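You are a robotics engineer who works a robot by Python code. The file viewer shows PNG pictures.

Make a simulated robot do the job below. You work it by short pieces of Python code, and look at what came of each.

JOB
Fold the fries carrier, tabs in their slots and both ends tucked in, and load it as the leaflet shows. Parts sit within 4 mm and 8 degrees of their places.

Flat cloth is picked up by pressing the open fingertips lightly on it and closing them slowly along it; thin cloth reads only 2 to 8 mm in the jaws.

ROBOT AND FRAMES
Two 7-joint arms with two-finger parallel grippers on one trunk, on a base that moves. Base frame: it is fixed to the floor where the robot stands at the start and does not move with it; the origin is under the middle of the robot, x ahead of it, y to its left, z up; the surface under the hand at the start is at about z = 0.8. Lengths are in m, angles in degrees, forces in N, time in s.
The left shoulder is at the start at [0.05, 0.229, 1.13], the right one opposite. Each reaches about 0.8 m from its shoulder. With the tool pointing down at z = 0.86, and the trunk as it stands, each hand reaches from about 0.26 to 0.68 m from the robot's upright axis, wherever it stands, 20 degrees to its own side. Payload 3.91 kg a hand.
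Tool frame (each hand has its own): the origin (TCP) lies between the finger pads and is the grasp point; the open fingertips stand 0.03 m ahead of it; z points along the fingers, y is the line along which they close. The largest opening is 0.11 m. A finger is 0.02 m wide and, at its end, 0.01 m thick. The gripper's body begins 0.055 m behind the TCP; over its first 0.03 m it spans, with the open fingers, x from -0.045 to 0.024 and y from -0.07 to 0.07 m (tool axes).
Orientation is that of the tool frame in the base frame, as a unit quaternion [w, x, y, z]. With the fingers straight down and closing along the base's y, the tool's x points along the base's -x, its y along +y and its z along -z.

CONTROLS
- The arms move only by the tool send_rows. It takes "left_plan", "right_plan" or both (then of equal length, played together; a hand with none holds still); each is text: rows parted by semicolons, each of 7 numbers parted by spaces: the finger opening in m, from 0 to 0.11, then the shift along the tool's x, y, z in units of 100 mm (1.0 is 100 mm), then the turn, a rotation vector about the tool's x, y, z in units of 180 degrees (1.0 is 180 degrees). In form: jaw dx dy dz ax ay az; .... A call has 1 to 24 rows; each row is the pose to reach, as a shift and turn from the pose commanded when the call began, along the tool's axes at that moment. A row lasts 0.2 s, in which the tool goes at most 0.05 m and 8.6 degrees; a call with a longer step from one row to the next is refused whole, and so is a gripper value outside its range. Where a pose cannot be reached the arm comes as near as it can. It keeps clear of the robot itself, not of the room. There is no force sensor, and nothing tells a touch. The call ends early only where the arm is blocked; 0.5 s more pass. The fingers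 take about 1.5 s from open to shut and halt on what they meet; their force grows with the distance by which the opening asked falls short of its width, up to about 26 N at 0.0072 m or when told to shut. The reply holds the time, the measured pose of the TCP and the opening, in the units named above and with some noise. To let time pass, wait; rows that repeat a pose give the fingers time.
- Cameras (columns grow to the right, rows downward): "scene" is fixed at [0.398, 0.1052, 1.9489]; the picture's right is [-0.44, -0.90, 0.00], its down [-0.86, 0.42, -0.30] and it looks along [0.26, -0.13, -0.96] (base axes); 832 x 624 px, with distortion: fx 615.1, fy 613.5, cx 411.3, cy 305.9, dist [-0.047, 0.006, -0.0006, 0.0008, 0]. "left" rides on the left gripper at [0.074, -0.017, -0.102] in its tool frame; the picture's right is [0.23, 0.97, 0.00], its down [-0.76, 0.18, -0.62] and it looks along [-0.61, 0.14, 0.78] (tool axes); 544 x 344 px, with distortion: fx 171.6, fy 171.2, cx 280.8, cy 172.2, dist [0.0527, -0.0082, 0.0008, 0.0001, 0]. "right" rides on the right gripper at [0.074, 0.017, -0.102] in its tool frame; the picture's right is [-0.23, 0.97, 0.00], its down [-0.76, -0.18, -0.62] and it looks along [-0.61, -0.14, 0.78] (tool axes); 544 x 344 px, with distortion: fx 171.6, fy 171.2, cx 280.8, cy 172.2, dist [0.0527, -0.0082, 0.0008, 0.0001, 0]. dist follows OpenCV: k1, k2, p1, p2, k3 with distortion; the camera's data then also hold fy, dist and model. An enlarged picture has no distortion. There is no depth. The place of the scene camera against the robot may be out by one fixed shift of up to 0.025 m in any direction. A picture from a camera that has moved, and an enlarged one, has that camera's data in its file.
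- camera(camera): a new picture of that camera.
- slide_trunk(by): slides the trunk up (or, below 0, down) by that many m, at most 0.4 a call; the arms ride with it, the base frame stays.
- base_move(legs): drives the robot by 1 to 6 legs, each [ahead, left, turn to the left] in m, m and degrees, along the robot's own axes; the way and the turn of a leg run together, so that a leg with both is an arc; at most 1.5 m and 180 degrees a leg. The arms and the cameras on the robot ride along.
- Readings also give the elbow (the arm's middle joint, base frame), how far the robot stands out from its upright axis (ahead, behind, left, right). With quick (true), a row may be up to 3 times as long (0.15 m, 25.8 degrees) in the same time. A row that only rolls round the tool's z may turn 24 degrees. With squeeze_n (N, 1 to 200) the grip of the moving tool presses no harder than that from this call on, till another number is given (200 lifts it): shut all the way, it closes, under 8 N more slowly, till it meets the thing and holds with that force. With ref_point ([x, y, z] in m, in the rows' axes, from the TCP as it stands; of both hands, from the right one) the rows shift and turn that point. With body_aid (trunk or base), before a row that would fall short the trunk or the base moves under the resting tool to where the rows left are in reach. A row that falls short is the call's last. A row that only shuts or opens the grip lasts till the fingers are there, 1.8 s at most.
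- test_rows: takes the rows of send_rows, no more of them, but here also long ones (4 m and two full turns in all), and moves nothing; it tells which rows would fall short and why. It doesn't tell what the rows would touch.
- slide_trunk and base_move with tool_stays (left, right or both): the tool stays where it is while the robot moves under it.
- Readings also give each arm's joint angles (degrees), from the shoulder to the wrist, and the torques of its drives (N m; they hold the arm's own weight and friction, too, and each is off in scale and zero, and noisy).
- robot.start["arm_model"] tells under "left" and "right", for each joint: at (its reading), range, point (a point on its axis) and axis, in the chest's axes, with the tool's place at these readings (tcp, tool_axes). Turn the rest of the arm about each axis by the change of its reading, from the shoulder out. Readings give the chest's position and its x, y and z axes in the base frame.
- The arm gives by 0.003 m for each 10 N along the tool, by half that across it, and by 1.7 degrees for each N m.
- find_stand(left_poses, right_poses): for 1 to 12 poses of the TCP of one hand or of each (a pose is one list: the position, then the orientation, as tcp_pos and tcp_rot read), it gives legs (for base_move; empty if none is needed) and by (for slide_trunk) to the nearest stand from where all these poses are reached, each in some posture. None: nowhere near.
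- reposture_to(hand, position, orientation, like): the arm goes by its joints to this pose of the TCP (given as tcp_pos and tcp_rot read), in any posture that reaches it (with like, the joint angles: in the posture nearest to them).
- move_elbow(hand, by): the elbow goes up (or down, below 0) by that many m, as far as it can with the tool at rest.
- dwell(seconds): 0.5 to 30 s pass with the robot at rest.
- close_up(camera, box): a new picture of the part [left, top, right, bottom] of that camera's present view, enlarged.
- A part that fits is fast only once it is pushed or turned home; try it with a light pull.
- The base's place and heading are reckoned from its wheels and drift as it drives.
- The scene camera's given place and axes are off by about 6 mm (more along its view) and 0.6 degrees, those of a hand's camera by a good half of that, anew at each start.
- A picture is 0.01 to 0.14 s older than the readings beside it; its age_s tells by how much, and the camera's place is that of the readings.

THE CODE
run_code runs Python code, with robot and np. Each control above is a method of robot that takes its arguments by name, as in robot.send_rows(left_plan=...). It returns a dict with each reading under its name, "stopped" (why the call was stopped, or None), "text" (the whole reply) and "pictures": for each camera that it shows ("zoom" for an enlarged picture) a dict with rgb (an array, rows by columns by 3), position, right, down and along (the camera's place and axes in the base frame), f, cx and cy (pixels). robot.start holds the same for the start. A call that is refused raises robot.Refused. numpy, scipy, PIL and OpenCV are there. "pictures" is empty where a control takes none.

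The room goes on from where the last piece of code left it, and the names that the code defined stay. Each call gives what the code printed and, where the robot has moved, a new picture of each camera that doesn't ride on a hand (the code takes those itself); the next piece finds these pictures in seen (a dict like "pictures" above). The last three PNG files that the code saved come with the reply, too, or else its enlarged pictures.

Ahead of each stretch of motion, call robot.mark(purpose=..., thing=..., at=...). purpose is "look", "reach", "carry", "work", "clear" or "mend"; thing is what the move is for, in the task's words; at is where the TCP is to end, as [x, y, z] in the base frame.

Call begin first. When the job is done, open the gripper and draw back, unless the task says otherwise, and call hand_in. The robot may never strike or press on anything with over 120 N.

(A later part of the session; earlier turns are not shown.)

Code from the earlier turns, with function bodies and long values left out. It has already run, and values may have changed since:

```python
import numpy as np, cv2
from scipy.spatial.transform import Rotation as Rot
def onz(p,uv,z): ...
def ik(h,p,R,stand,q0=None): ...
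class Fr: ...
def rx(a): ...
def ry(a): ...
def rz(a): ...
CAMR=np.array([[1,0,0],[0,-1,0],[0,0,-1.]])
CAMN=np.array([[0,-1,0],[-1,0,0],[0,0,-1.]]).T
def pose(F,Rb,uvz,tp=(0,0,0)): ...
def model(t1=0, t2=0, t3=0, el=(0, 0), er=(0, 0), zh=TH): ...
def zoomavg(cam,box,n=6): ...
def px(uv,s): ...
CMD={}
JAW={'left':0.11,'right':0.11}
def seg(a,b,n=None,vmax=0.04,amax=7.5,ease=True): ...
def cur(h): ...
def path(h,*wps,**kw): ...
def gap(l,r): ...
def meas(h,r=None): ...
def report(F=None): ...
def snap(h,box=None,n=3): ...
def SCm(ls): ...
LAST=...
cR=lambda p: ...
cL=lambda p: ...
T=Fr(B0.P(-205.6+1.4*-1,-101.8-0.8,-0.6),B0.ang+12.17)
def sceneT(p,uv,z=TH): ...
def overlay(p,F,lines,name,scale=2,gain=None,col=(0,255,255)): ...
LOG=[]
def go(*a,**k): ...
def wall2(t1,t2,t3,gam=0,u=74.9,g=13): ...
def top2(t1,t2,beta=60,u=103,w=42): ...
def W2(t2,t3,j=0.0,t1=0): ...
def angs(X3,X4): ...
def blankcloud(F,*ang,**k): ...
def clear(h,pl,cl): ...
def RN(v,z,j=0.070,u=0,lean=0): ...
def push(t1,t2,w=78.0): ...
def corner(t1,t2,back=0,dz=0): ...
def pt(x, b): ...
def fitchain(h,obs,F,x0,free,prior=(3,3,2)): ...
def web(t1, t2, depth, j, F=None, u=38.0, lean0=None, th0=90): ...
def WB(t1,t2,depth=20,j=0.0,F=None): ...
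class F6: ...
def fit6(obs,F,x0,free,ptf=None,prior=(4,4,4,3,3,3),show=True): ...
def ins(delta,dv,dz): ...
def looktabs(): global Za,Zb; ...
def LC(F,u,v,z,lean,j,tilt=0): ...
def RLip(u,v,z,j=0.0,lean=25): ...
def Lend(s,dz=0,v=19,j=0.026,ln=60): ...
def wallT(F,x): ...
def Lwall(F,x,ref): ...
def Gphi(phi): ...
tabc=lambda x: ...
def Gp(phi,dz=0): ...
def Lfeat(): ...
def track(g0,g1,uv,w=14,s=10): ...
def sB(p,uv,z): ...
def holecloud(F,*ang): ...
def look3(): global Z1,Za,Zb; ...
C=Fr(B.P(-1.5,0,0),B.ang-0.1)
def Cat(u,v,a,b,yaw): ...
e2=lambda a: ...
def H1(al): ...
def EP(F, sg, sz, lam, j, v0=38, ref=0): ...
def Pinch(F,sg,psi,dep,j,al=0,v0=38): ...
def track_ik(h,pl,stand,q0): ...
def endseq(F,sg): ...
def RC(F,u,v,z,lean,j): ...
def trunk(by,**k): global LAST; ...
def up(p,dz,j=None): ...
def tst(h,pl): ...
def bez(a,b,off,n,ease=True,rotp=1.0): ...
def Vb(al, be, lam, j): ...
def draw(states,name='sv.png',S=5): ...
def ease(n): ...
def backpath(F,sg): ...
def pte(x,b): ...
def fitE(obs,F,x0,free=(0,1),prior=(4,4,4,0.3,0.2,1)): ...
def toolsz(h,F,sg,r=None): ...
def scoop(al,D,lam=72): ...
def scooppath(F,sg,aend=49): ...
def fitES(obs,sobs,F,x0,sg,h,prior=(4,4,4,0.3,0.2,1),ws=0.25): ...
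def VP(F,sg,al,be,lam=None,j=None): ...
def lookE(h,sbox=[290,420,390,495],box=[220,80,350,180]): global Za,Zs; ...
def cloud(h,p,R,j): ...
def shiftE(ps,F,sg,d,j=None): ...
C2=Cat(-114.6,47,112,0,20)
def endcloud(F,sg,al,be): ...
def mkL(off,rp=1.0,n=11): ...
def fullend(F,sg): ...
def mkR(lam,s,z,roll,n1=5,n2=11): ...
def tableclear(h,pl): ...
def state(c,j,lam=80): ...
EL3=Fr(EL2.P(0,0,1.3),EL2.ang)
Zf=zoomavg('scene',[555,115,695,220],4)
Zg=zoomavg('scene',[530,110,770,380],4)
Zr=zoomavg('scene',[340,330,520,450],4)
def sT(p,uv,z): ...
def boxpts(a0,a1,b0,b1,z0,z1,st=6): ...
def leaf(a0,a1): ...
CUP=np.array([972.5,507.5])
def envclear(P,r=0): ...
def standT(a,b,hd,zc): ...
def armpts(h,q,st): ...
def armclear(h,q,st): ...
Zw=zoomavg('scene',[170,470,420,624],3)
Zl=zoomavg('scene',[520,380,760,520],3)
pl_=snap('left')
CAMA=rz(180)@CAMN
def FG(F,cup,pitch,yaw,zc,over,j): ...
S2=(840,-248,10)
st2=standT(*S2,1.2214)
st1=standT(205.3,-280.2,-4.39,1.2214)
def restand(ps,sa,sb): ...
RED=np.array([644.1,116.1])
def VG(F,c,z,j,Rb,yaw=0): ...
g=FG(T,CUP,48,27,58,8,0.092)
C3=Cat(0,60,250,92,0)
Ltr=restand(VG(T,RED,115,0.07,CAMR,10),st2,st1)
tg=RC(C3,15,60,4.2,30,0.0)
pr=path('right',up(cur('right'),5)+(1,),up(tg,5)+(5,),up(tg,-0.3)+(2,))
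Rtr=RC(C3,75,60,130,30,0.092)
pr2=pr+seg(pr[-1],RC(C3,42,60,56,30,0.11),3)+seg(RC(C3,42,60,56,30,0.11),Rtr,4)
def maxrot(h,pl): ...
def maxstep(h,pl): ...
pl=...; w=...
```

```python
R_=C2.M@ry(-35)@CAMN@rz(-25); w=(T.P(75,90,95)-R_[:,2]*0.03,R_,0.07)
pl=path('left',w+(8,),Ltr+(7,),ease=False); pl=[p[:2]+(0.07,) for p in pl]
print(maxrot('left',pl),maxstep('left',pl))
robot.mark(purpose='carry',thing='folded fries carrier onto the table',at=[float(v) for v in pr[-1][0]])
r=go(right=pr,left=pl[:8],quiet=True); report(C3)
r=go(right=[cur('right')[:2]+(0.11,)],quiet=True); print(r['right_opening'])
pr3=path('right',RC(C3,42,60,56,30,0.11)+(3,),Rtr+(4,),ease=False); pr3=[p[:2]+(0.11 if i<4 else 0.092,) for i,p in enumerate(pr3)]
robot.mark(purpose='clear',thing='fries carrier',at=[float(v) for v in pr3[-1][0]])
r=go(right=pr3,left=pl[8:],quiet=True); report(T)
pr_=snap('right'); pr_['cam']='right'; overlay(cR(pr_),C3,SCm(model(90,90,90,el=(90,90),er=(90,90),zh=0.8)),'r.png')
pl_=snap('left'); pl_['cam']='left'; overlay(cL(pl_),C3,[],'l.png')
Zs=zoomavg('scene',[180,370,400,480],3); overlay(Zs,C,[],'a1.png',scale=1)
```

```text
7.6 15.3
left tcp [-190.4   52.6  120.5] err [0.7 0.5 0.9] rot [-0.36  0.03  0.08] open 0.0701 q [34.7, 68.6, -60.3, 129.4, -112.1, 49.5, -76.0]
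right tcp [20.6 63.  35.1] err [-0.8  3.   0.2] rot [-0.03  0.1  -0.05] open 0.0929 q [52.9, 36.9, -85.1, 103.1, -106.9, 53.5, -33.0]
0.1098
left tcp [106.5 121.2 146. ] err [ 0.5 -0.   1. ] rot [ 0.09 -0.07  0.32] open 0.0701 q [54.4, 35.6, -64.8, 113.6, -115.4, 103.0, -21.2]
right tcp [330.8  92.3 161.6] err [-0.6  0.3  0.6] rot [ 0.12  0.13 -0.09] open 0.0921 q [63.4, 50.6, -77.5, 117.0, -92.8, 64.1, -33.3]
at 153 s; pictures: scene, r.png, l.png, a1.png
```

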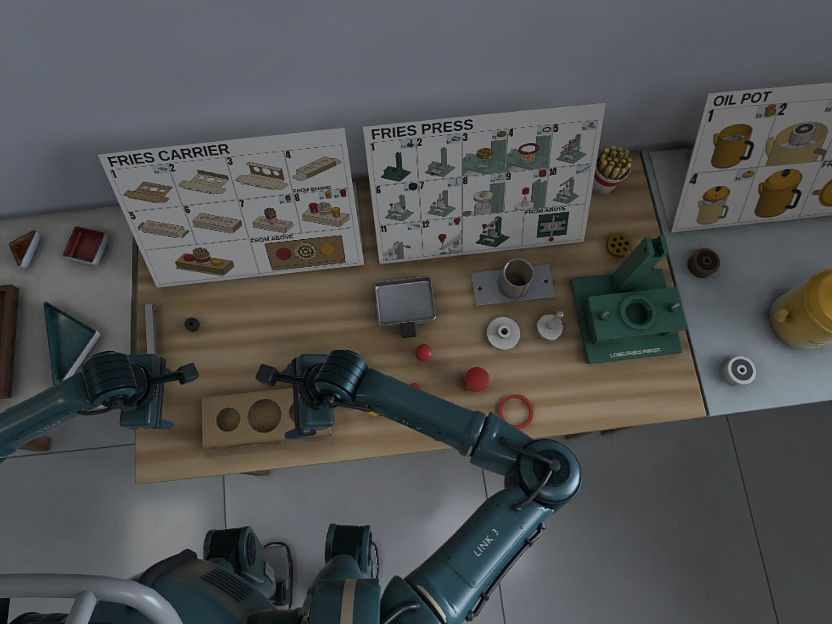

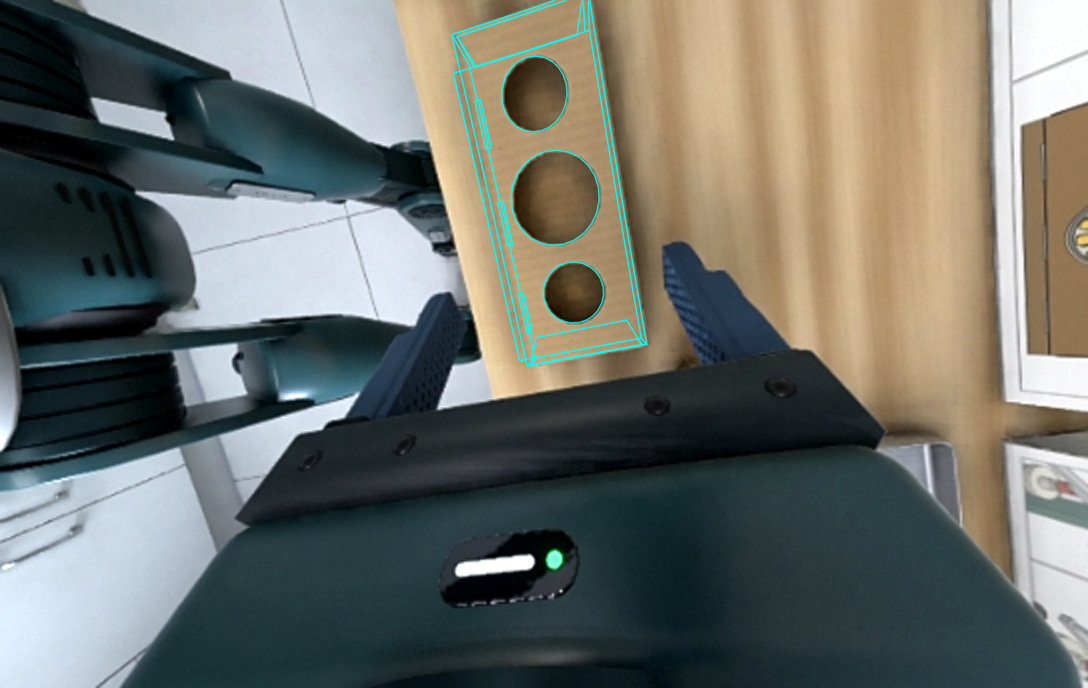

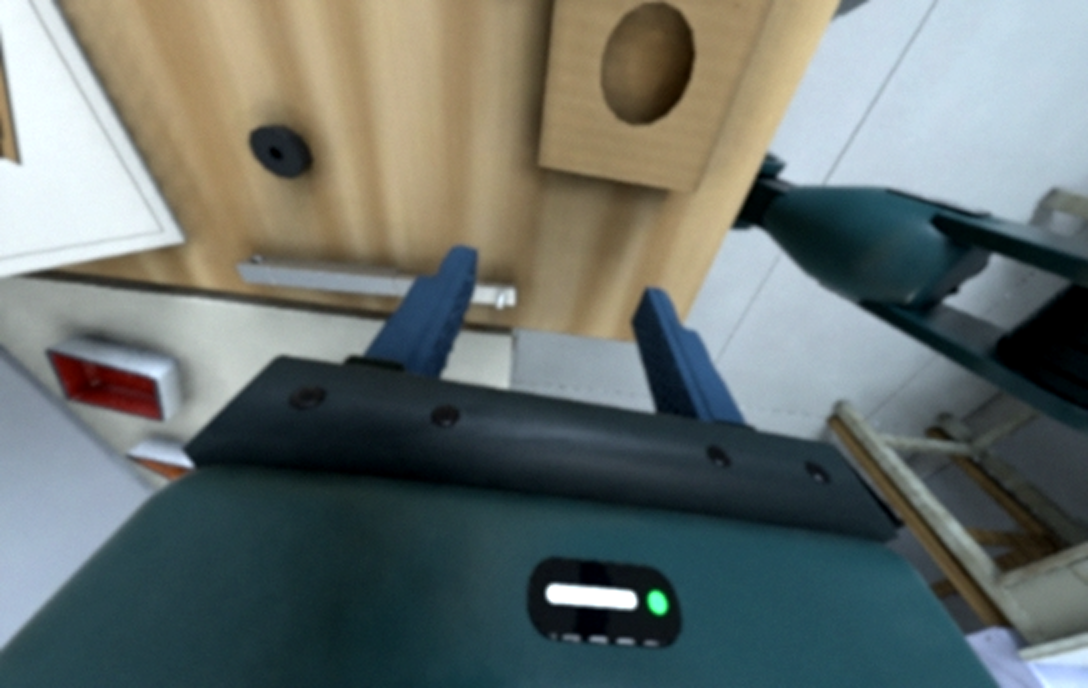

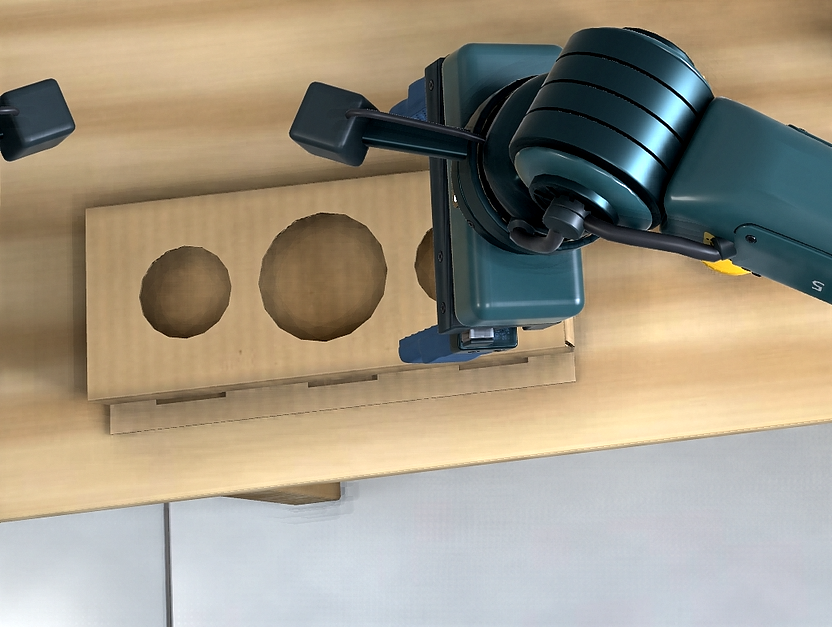

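```python
def legto(st):
    x,y,hd=LAST['robot x, y, heading']; th=st[2]-hd; d=rz(-hd-th/2)[:2,:2]@np.array([st[0]-x,st[1]-y]); k=np.sinc(np.radians(th/2)/np.pi)
    return [float(d[0]/k),float(d[1]/k),float(th)]
def drive(st):
    global LAST
    x,y,hd=LAST['robot x, y, heading']; leg=legto(st); print('leg',np.round(leg,3))
    r=robot.base_move(legs=[leg]); LAST=r; LOG.append(r)
    if r['stopped']: print('STOPPED',r['stopped'])
    x2,y2,hd2=r['robot x, y, heading']
    for h in CMD: CMD[h]=restand(CMD[h],(x,y,hd,0),(x2,y2,hd2,0))[:2]
    print('t',r['t'],'base in T',np.round(T.inv(np.array([x2,y2,0.8])),1),hd2-T.ang); return r
print('elbows',T.inv(np.array(LAST['right_elbow'])),T.inv(np.array(LAST['left_elbow'])))
robot.mark(purpose='reach',thing='fries cup',at=[float(v) for v in restand(cur('right'),st1,st2)[0]])
r=drive(st2); report(T)
pr_=snap('right'); pr_['cam']='right'; overlay(cR(pr_),C3,[],'r.png')
pl_=snap('left'); pl_['cam']='left'; overlay(cL(pl_),C3,[],'l.png')
```

```text
elbows [678.4318 -74.6248 330.4   ] [-167.2771   18.4326  276.2   ]
leg [ 0.001 -0.637 14.394]
t 159.0 base in T [ 849.2 -245.2    0.1] 10.805743669606887
left tcp [648.  116.1 146.8] err [-0.1 -0.   1.8] rot [0.06 0.1  0.1 ] open 0.0701 q [54.5, 35.6, -64.8, 113.6, -115.4, 103.0, -21.5]
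right tcp [870.7 146.3 161.1] err [-2.5 -0.8  0.1] rot [0.16 0.23 0.14] open 0.0921 q [63.4, 50.5, -77.5, 117.0, -92.8, 64.1, -33.3]
at 159 s; pictures: scene, r.png, l.png
```

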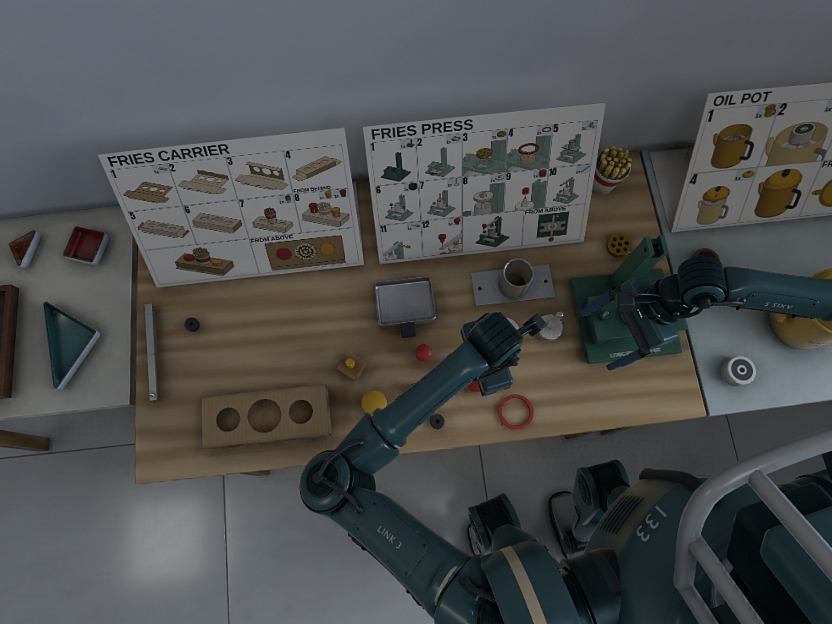

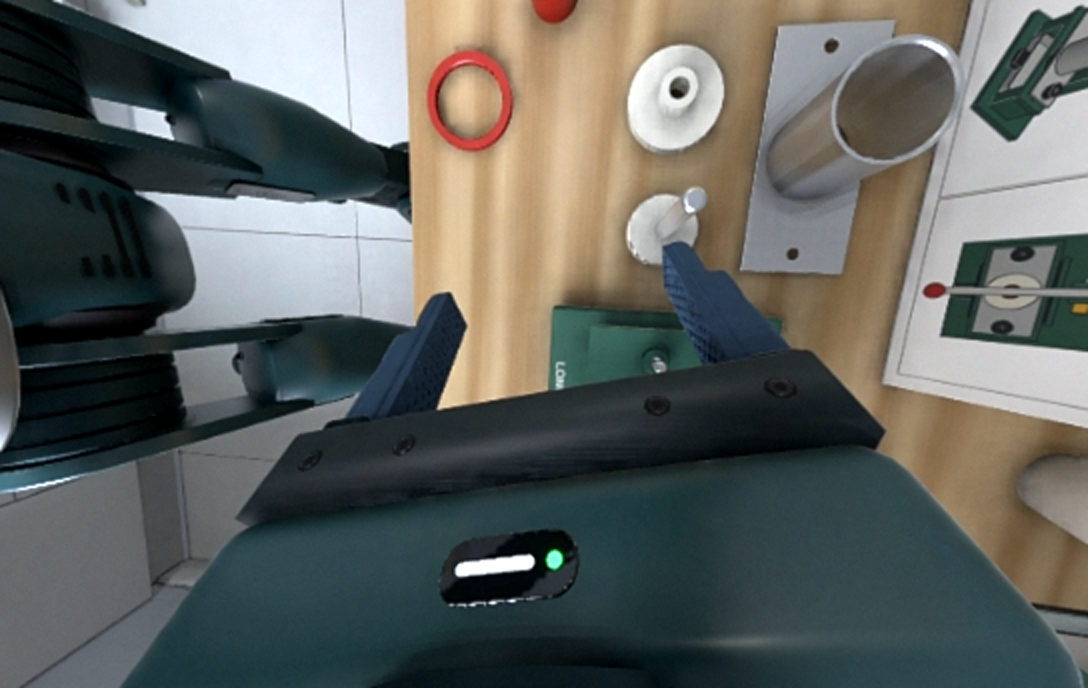

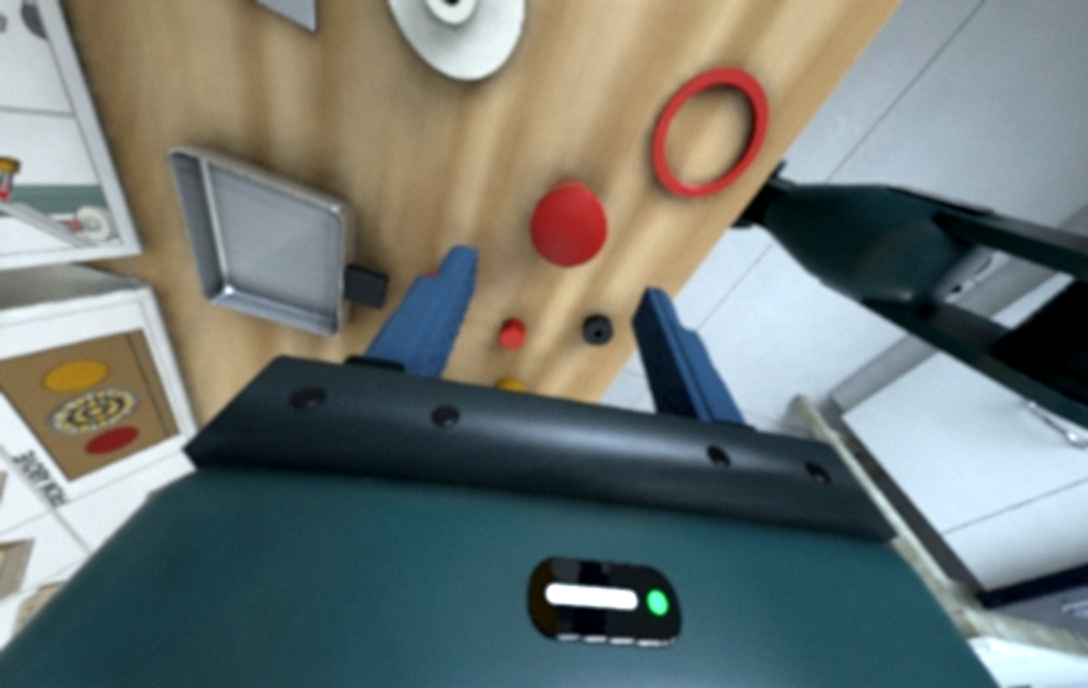

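```python
ps=robot.camera(camera='scene')['pictures']['scene']
pairs=[('R',(832,45),Zg,(20,414),3),('R',(792,254),Zg,(171,398),3),('R',(741,270),Zg,(192,435),3),('R',(841,274),Zg,(179,361),3),('R',(470,100),ps,(516,412),6),
       ('R',(553,306),Zg,(266,581),10),('R',(782,319),Zg,(229,393),10),('R',(883,384),Zg,(259,307),0),('L',(711,133),ps,(516,412),6),('L',(569,222),Zr,(632,262),48),('L',(597,329),ps,(437,422),14)]
A=[];M=[]
for h,uv,p,suv,z in pairs:
    cam=cR(pr_) if h=='R' else cL(pl_); a=T.inv(onz(cam,px(uv,2),T.P(0,0,z)[2])[0]); m=sceneT(p,suv,z); A.append(a[:2]); M.append(m[:2]); print(h,np.round(a,1),np.round(m,1),np.round(a-m,1))
def reg(A,M):
    A=np.array(A);M=np.array(M); a,m=A-A.mean(0),M-M.mean(0); th=np.arctan2((m[:,0]*a[:,1]-m[:,1]*a[:,0]).sum(),(m*a).sum())
    R=rz(np.degrees(th))[:2,:2]; o=A.mean(0)-R@M.mean(0); print('angle',np.degrees(th),'res',np.round(A-(M@R.T+o),1).tolist()); return Fr(T.P(*o,0),T.ang+np.degrees(th))
T2=reg(A,M)
Zq=zoomavg('right',[480,190,544,300],3); overlay(cR(Zq),C3,[],'a0.png')
Zq2=zoomavg('left',[250,80,320,140],3); overlay(cL(Zq2),C3,[],'a1.png')
```

```text
R [686.3 300.6   3. ] [680.9 305.4   3. ] [ 5.4 -4.8  0. ]
R [820.5 301.1   3. ] [814.8 305.4   3. ] [ 5.7 -4.2  0. ]
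R [833.8 267.6   3. ] [827.  269.7   3. ] [ 6.8 -2.1  0. ]
R [833.3 336.3   3. ] [828.  338.9   3. ] [ 5.4 -2.6  0. ]
R [721.1  52.    6. ] [713.5  53.1   6. ] [ 7.6 -1.   0. ]
R [870.9 125.3  10. ] [863.6 133.7  10. ] [ 7.2 -8.5  0. ]
R [868.7 298.9  10. ] [864.1 302.   10. ] [ 4.6 -3.   0. ]
R [913.4 381.3   0. ] [909.5 383.2   0. ] [ 4.  -1.9  0. ]
L [724.3  51.5   6. ] [713.5  53.1   6. ] [10.8 -1.6  0. ]
L [656.  112.8  48. ] [644.1 116.1  48. ] [11.9 -3.2  0. ]
L [574.6  48.4  14. ] [563.8  50.4  14. ] [10.9 -2.   0. ]
angle 0.5011506708990159 res [[-1.1, -0.9], [-0.8, -1.5], [0.0, 0.6], [-0.8, 0.1], [-1.1, 2.6], [-0.7, -6.2], [-1.9, -0.7], [-1.8, 0.0], [2.1, 2.1], [3.8, 1.0], [2.2, 2.9]]
at 159 s; pictures: a0.png, a1.png
```

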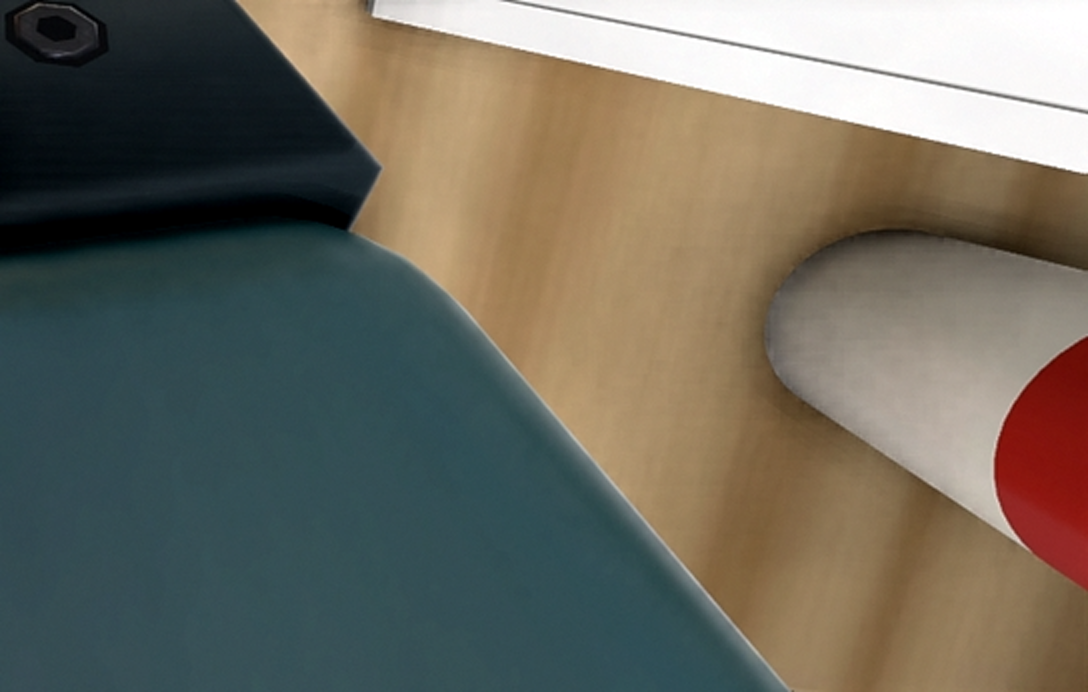

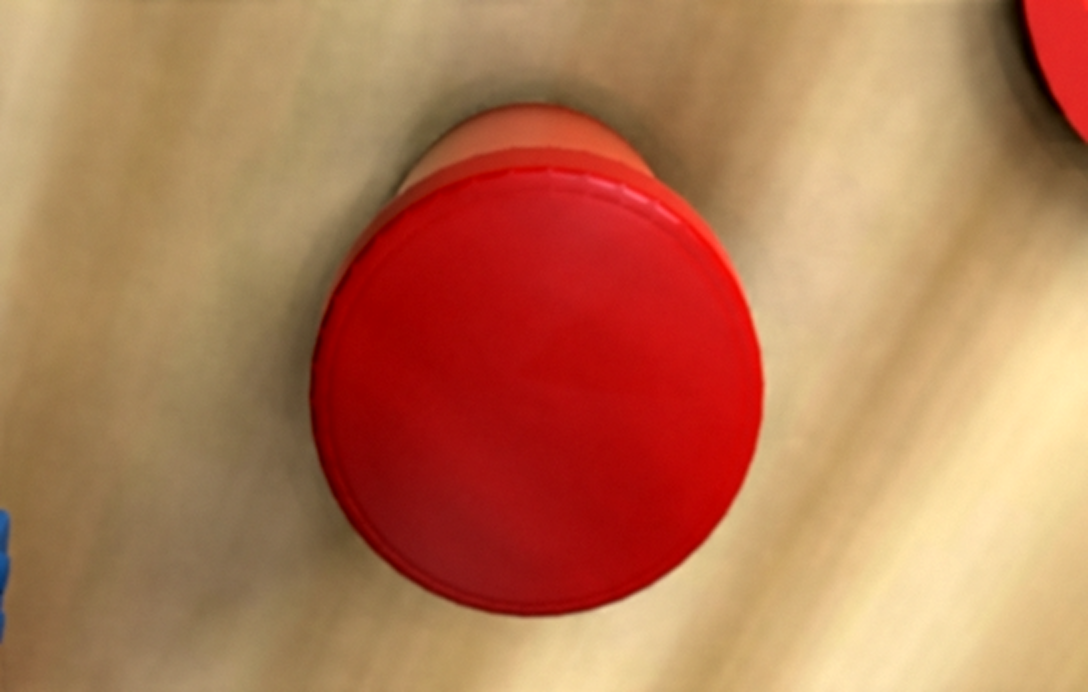

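```python
def circfit(P):
    P=np.array(P)[:,:2]; s=np.linalg.lstsq(np.c_[2*P,np.ones(len(P))],(P**2).sum(1),rcond=None)[0]; r=np.sqrt(s[2]+s[0]**2+s[1]**2)
    return s[:2],r,np.abs(np.linalg.norm(P-s[:2],axis=1)-r).max()
def bp(cam,uvs,z,F=None,s=2): F=F or T; return F.inv(onz(cam,px(uvs,s),F.P(0,0,z)[2]))
lid=[(548,168),(311,395),(764,385),(530,616),(383,557),(699,545),(690,222),(395,220)]
for z in (40,44,48,52): print(z,circfit(bp(cL(Zq2),lid,z)))
print('red foot',circfit(bp(cL(Zq2),[(402,184),(450,128),(530,102),(600,122),(652,174)],0.5)))
sl=[(575,262),(690,264),(633,206),(632,319),(592,222),(673,223),(672,303)]
print('scene lid',circfit([sceneT(Zr,uv,46) for uv in sl]))
print('fries foot',circfit(bp(cR(Zq),[(766,335),(772,300),(795,268),(850,238),(905,229),(783,386)],0.5)))
```

```text
40 (array([648.2903, 108.9656]), np.float64(23.65480278526742), np.float64(0.13730321138147517))
44 (array([649.6128, 109.6405]), np.float64(23.1992805287591), np.float64(0.13465915345381063))
48 (array([650.9353, 110.3154]), np.float64(22.743758272239806), np.float64(0.1320150955393622))
52 (array([652.2578, 110.9903]), np.float64(22.2882360157056), np.float64(0.12937103764037516))
red foot (array([651.2613, 110.924 ]), np.float64(16.949626687940604), np.float64(0.05343422897039929))
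scene lid (array([644.5546, 116.405 ]), np.float64(22.686194396017317), np.float64(0.3693434035014995))
fries foot (array([976.8365, 504.5078]), np.float64(24.127406012044368), np.float64(0.33693464071301094))
at 159 s; pictures: none, as the robot has not moved
```

```python
T3=Fr(T.P(4.3,-3.0,0),T.ang)
x_,y_,hd_=LAST['robot x, y, heading']; stN=(x_,y_,hd_,LAST['chest position'][2])
PIT,YAW=48,27
def back(g,s,da=0,dz=0,j=None): return (g[0]-g[1][:,2]*s/1000+T3.M@np.array([da,0,dz])/1000,g[1],g[2] if j is None else j)
gF=FG(T3,CUP,PIT,YAW,58,8,0.090)
def spline(wps,n,ease=True):
    # smooth path through poses, equal steps in a mix of way and turn
    from scipy.interpolate import PchipInterpolator, CubicSpline
    from scipy.spatial.transform import RotationSpline
    P=np.array([w[0] for w in wps]); Rs=Rot.from_matrix([w[1] for w in wps])
    d=np.maximum(np.linalg.norm(np.diff(P,axis=0),axis=1)/0.04,np.degrees((Rs[:-1].inv()*Rs[1:]).magnitude())/7.5); t=np.r_[0,np.cumsum(d)]
    w=np.ones(n)
    if ease: w[0]=w[-1]=0.5; w[1]=w[-2]=0.85
    s=np.cumsum(w)/w.sum()*t[-1]; s[-1]=t[-1]
    rv=PchipInterpolator(t,(Rs[0].inv()*Rs).as_rotvec())(s); pp=PchipInterpolator(t,P)(s)
    return [(p,(Rs[0]*Rot.from_rotvec(v)).as_matrix(),wps[-1][2]) for p,v in zip(pp,rv)]
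def check(h,pl,st,q0):
    q=np.array(q0,float); out=[]
    for p in pl:
        q,e=ik(h,p[0],p[1],st,q); W=T3.inv(armpts(h,q,st)); pts=np.vstack([np.linspace(W[1],W[3],20),np.linspace(W[3],W[5],20)])
        c=envclear(T3.inv(cloud(h,*p))); k=min(c,key=c.get); out.append((k,c[k],min(envclear(pts,58).values())))
    return out
c=cur('right'); mid=seg(c,back(gF,260,14),10,ease=False)[5]; mid=(T3.P(1030,190,255),mid[1],0.09)
prF=spline([c,mid,back(gF,250,14),back(gF,110,8)],17)
print(maxrot('right',prF),maxstep('right',prF)); print(check('right',prF,stN,LAST['right_joint angles']))
print(tst('right',prF+[back(gF,50,3),gF]))
REDo=np.array([651.1,110.6])
plR=path('left',VG(T,REDo,60,0.068,CAMR,10)+(4,),VG(T,REDo,36.8,0.068,CAMR,10)+(3,),ease=False); plR=[p[:2]+(0.07,) for p in plR]
go(left=plR,right=prF,test=True)
```

```text
8.9 38.1
[('column', 40, 62), ('column', 38, 76), ('column', 45, 90), ('column', 42, 103), ('column', 36, 114), ('column', 36, 122), ('column', 50, 127), ('column', 67, 127), ('column', 74, 122), ('column', 49, 115), ('column', 42, 106), ('column', 41, 98), ('column', 43, 89), ('column', 40, 74), ('column', 29, 54), ('leafR', 18, 38), ('leafR', 21, 30)]
every row is in reach
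rows 17 hand gap 0.097 0
every row is in reach
at 159 s; pictures: scene
```

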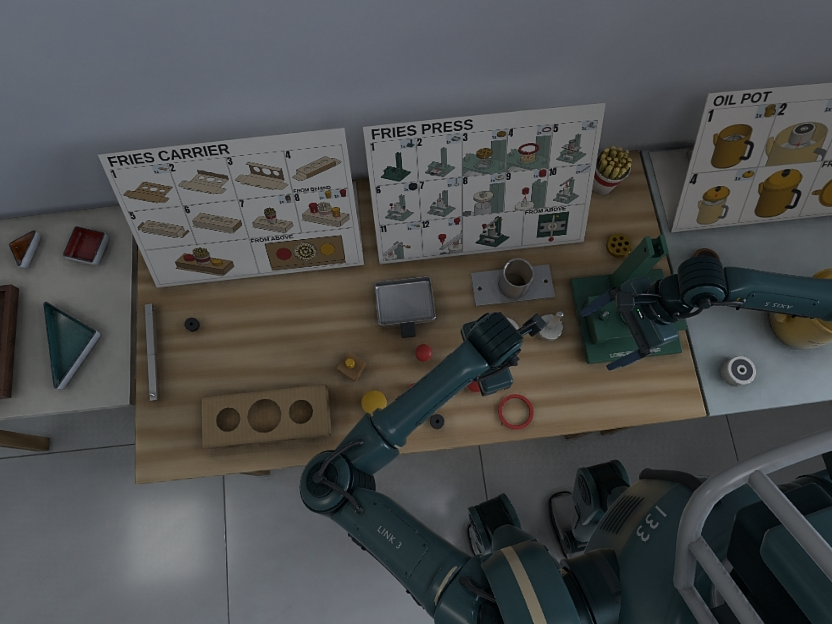

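```python
prF=spline([c,mid,back(gF,250,14),back(gF,135,9)],18); print(maxrot('right',prF))
plR=path('left',VG(T,REDo,64,0.07,CAMR,10)+(6,))
robot.mark(purpose='reach',thing='fries cup',at=[float(v) for v in gF[0]])
r=go(right=prF,left=[cur('left')]*12+plR,quiet=True); report(T3); print('elbow',T3.inv(np.array(r['right_elbow'])),r['chest position'])
pr_=snap('right'); pr_['cam']='right'; overlay(cR(pr_),C3,[],'r.png')
Zq=zoomavg('right',[200,40,360,200],3); overlay(cR(Zq),C3,[],'a0.png')
Zq2=zoomavg('left',[230,70,340,170],3); overlay(cL(Zq2),C3,[],'a1.png')
```

```text
8.0
left tcp [645.5 111.6  94.6] err [-1.3 -2.   0.6] rot [ 0.26 -0.02 -0.15] open 0.0701 q [52.6, 36.7, -71.9, 111.3, -119.5, 94.8, -22.5]
right tcp [1030.   402.7  162.9] err [-4.5 -0.8 -0.2] rot [0.2  0.18 0.2 ] open 0.0905 q [58.9, 59.8, -72.0, 93.2, -126.1, 36.4, 27.6]
elbow [1285.7467   47.5329  337.4   ] [0.1533, -0.1585, 1.2211]
at 163 s; pictures: scene, r.png, a0.png, a1.png
```

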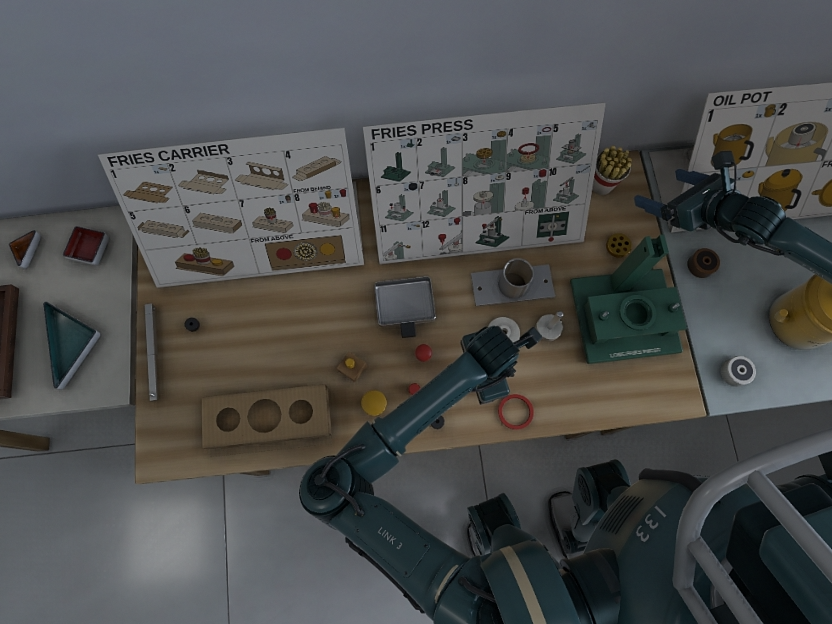

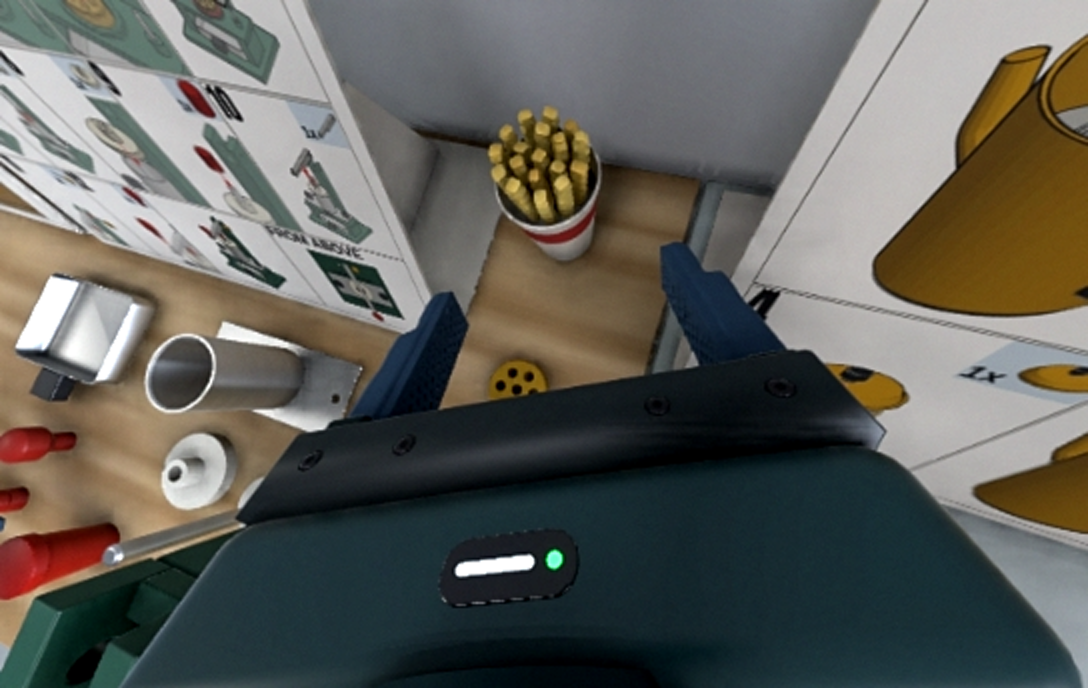

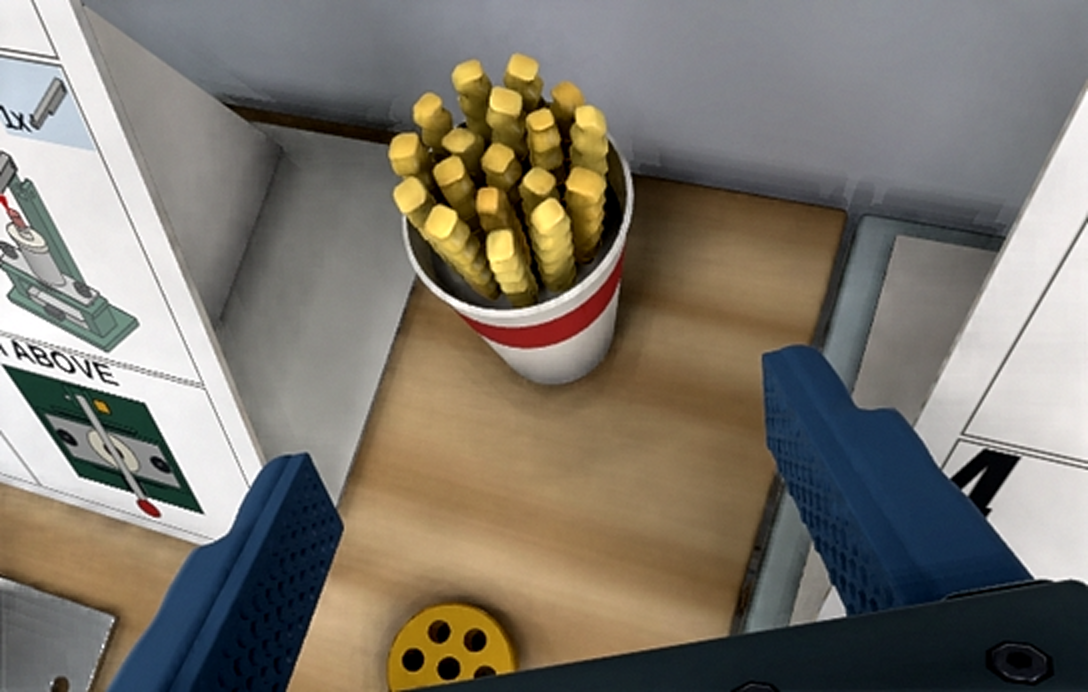

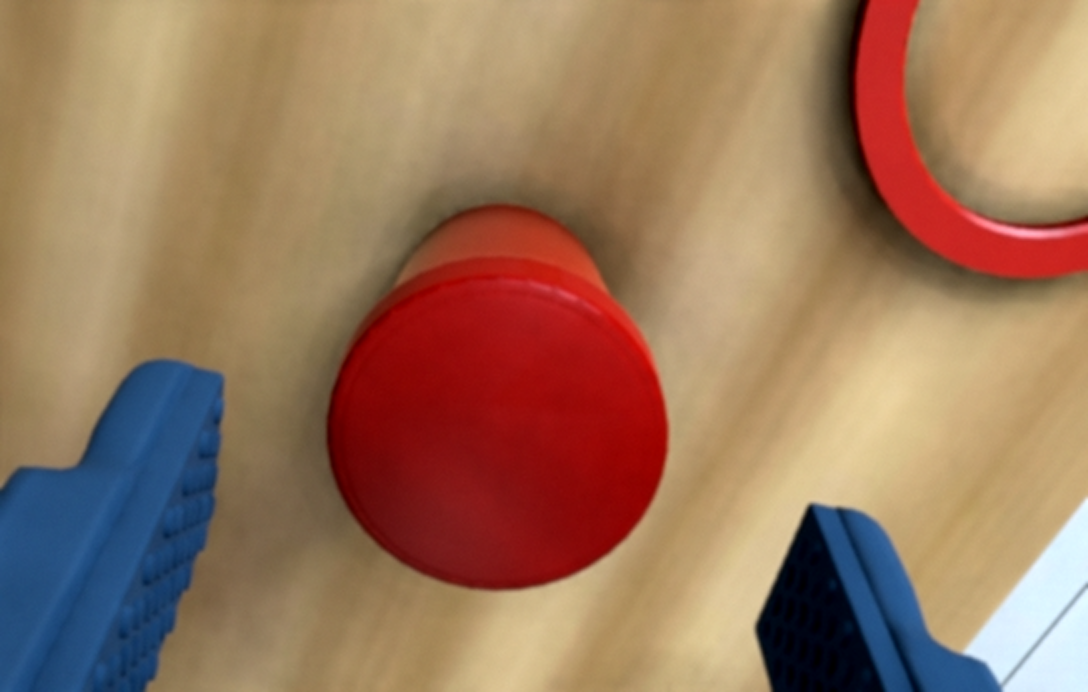

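```python
cam=cR(Zq)
print('foot',circfit(bp(cam,[(514,369),(532,380),(560,384),(590,372),(608,350)],0.5,T3)))
rim=[(403,228),(418,276),(465,311),(522,320),(578,298),(620,252),(634,205),(624,158)]
for z in (70,74,78,82): print(z,circfit(bp(cam,rim,z,T3)))
for nm,uv,suv in [('front fry',(501,243),(367,327)),('right front',(549,213),(404,333)),('back',(520,66),(341,200)),('left',(405,150),(285,247)),('right',(584,183),(436,299))]:
    A=T3.inv(onz(cam,px(uv,2),0.8)[0]); Bq=T3.inv(onz(cam,px(uv,2),0.9)[0]); A2=sceneT(Zf,suv,0); B2=sceneT(Zf,suv,100)
    d=(A-A2)[:2]; e=((Bq-A)-(B2-A2))[:2]; k=-d@e/(e@e); print(nm,np.round(A+k*(Bq-A),1),round(np.linalg.norm(d+k*e),1))
def onplane(cam,uv,s):
    o=T3.inv(np.array(cam['position'])); q=T3.inv(onz(cam,px(uv,s),0.8)[0]); d=q-o; n=np.array([0,258,-150.]); k=(np.array([0,383,0])-o)@n/(d@n); return np.round(o+k*d,1)
print('left leaflet edge',onplane(cam,(85,15),2),onplane(cam,(262,455),2),'right',onplane(cam,(1087,92),2),onplane(cam,(920,432),2),'die',bp(cam,[(451,664)],10,T3))
print('red lid',circfit(bp(cL(Zq2),[(500,275),(328,430),(668,430),(497,589),(380,547),(617,545),(612,312),(385,315)],48.5)),'foot',circfit(bp(cL(Zq2),[(412,256),(450,219),(500,204),(555,222),(590,258)],0.5)))
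print('L tcp',T.inv(meas('left')[0]))
```

```text
foot (array([972.5534, 508.1641]), np.float64(23.49816236488225), np.float64(0.20389823343083435))
70 (array([968.3277, 514.0944]), np.float64(37.7841485015601), np.float64(0.6612361306723713))
74 (array([970.0334, 511.7014]), np.float64(37.08716569205594), np.float64(0.649038681871005))
78 (array([971.7391, 509.3084]), np.float64(36.39018288257968), np.float64(0.6368412330839206))
82 (array([973.4448, 506.9154]), np.float64(35.69320007311011), np.float64(0.6246437843070325))
front fry [974.8 492.6  87.5] 0.5
right front [986.9 503.1  90.1] 15.1
back [969.9 536.  103.8] 3.5
left [945.4 504.8 104. ] 12.2
right [997.  508.5  98.8] 13.8
left leaflet edge [904.2 480.  166.8] [904.6 416.4  57.5] right [1092.2  485.6  176.5] [1093.9  452.6  119.7] die [[977.7617 366.9065  10.    ]]
red lid (array([650.613 , 109.5374]), np.float64(22.758556060596728), np.float64(0.35983385355701003)) foot (array([651.0504, 110.0603]), np.float64(16.64816268359338), np.float64(0.15827987239767793))
L tcp [649.7988 108.632   94.6   ]
at 163 s; pictures: none, as the robot has not moved
```

```python
CMD['right']=(CMD['right'][0]+T3.M@np.array([-3.7,-0.8,0])/1000,CMD['right'][1])
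CMD['left']=(CMD['left'][0]+T3.M@np.array([-0.8,-1.2,0.8])/1000,CMD['left'][1])
CUP=np.array([972.5,508.2]); REDo=np.array([650.8,109.8])
gF=FG(T3,CUP,PIT,YAW,71,8,0.090)
prG=spline([cur('right'),back(gF,55,1),gF],7)
ck=check('right',prG,stN,LAST['right_joint angles']); print(ck)
plG=path('left',VG(T,REDo,37.5,0.07,CAMR,10)+(4,))
t_=tst('right',prG); print(t_); assert 'every row' in t_ and min(k[1] for k in ck)>=9
r=go(right=prG,left=[cur('left')]*3+plG,quiet=True); report(T3); print('elbow',T3.inv(np.array(r['right_elbow'])),r['chest position'])
pr_=snap('right'); pr_['cam']='right'; overlay(cR(pr_),C3,[],'r.png')
Zq=zoomavg('right',[190,50,370,220],3); overlay(cR(Zq),C3,[],'a0.png')
Zq2=zoomavg('left',[220,80,350,190],3); overlay(cL(Zq2),C3,[],'a1.png')
```

```text
[('column', 17, 37), ('column', 20, 34), ('column', 19, 32), ('leafR', 18, 32), ('leafR', 11, 30), ('leafR', 12, 29), ('leafR', 12, 27)]
every row is in reach
left tcp [647.2 114.   68.1] err [0.7 1.2 0.6] rot [ 0.26 -0.02 -0.15] open 0.0701 q [50.7, 35.8, -73.7, 108.4, -122.2, 91.7, -23.7]
right tcp [979.1 494.8  84.3] err [-0.8  1.2 -1.4] rot [0.24 0.08 0.15] open 0.0905 q [61.4, 35.1, -76.1, 54.9, -112.7, 26.3, 7.0]
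elbow [1172.989   113.6792  298.6   ] [0.1534, -0.1586, 1.2208]
at 165 s; pictures: scene, r.png, a0.png, a1.png
```

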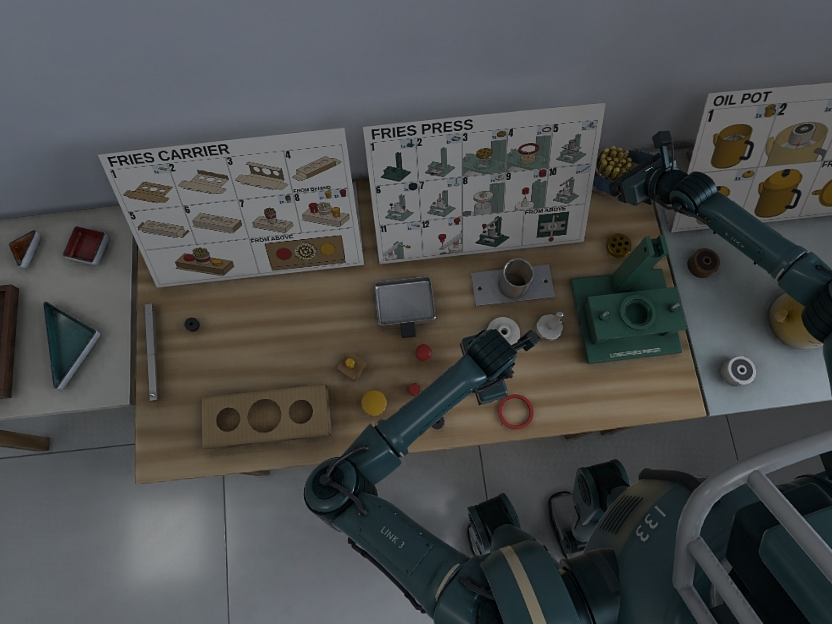

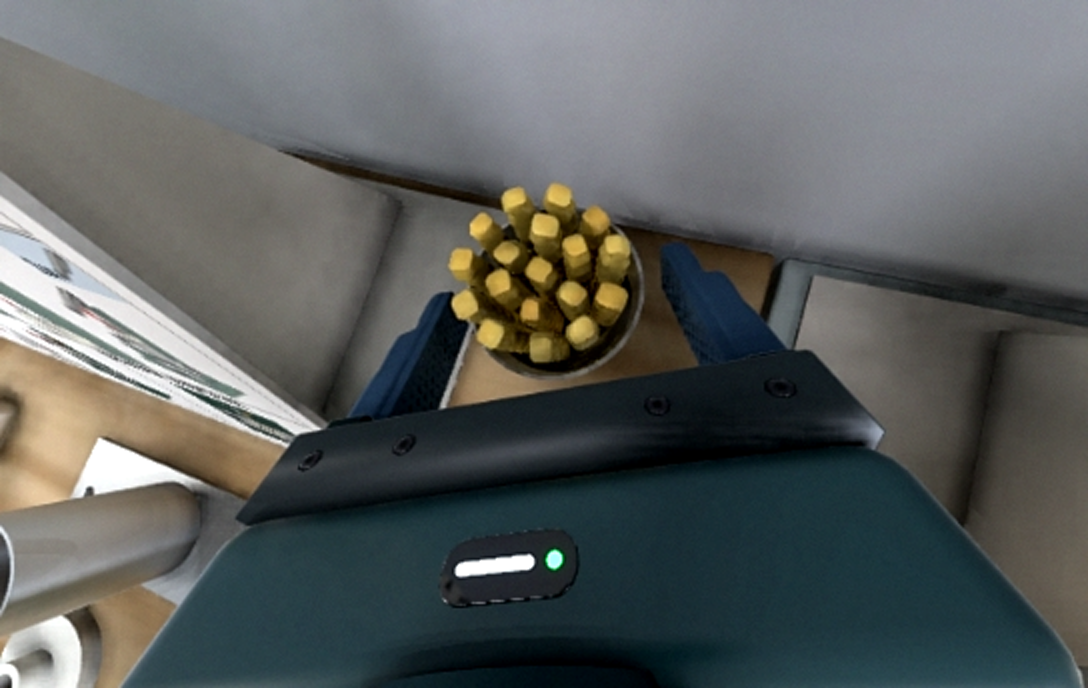

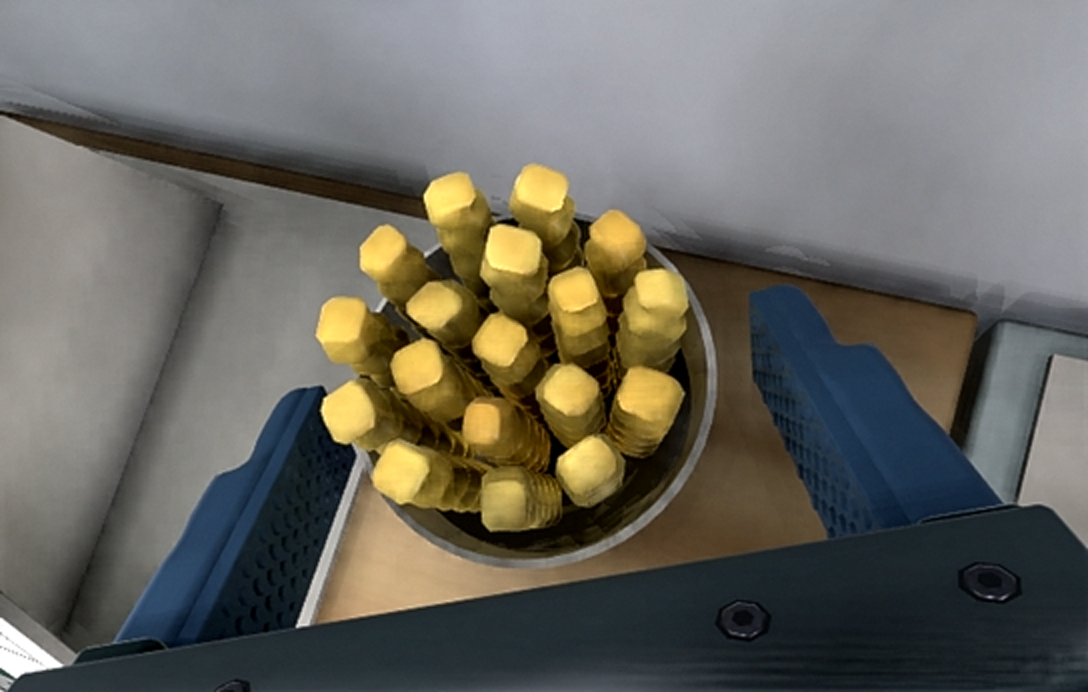

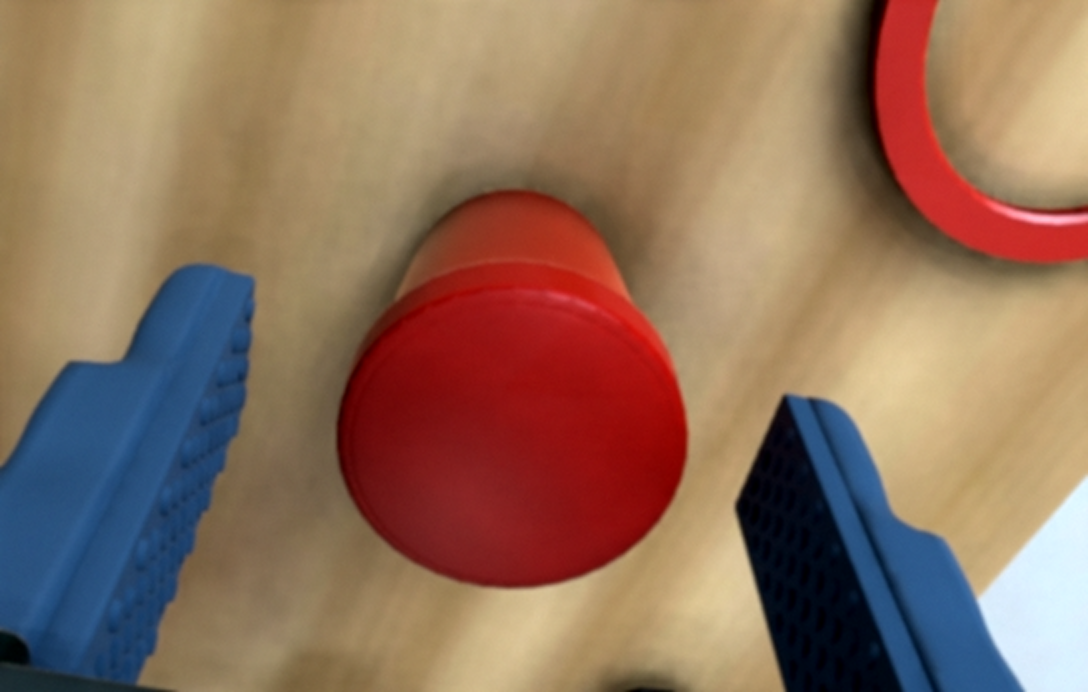

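```python
from PIL import Image
report(T3)
print(CMD, JAW)
for h in ('left','right'):
    p=robot.camera(camera=h)['pictures'][h]
    Image.fromarray(p['rgb']).resize((1088,688),Image.LANCZOS).save(f'{h}.png')
p=robot.camera(camera='scene')['pictures']['scene']; Image.fromarray(p['rgb']).save('scene.png')
```

```text
left tcp [647.2 114.   68.1] err [0.7 1.2 0.6] rot [ 0.26 -0.02 -0.15] open 0.0701 q [50.7, 35.8, -73.7, 108.4, -122.2, 91.7, -23.7]
right tcp [979.1 494.8  84.3] err [-0.8  1.2 -1.4] rot [0.24 0.08 0.15] open 0.0905 q [61.4, 35.1, -76.1, 54.9, -112.7, 26.3, 7.0]
{'right': (array([ 0.8011, -0.5337,  0.8856]), array([[ 0.6634,  0.1304,  0.7368],
       [ 0.0873, -0.9915,  0.0969],
       [ 0.7431, -0.    , -0.6691]])), 'left': (array([ 0.5535, -0.0922,  0.8674]), array([[-0.1651, -0.9863, -0.    ],
       [-0.9863,  0.1651, -0.    ],
       [-0.    , -0.    , -1.    ]]))} {'left': np.float64(0.07), 'right': 0.09}
at 165 s; pictures: left.png, right.png, scene.png
```

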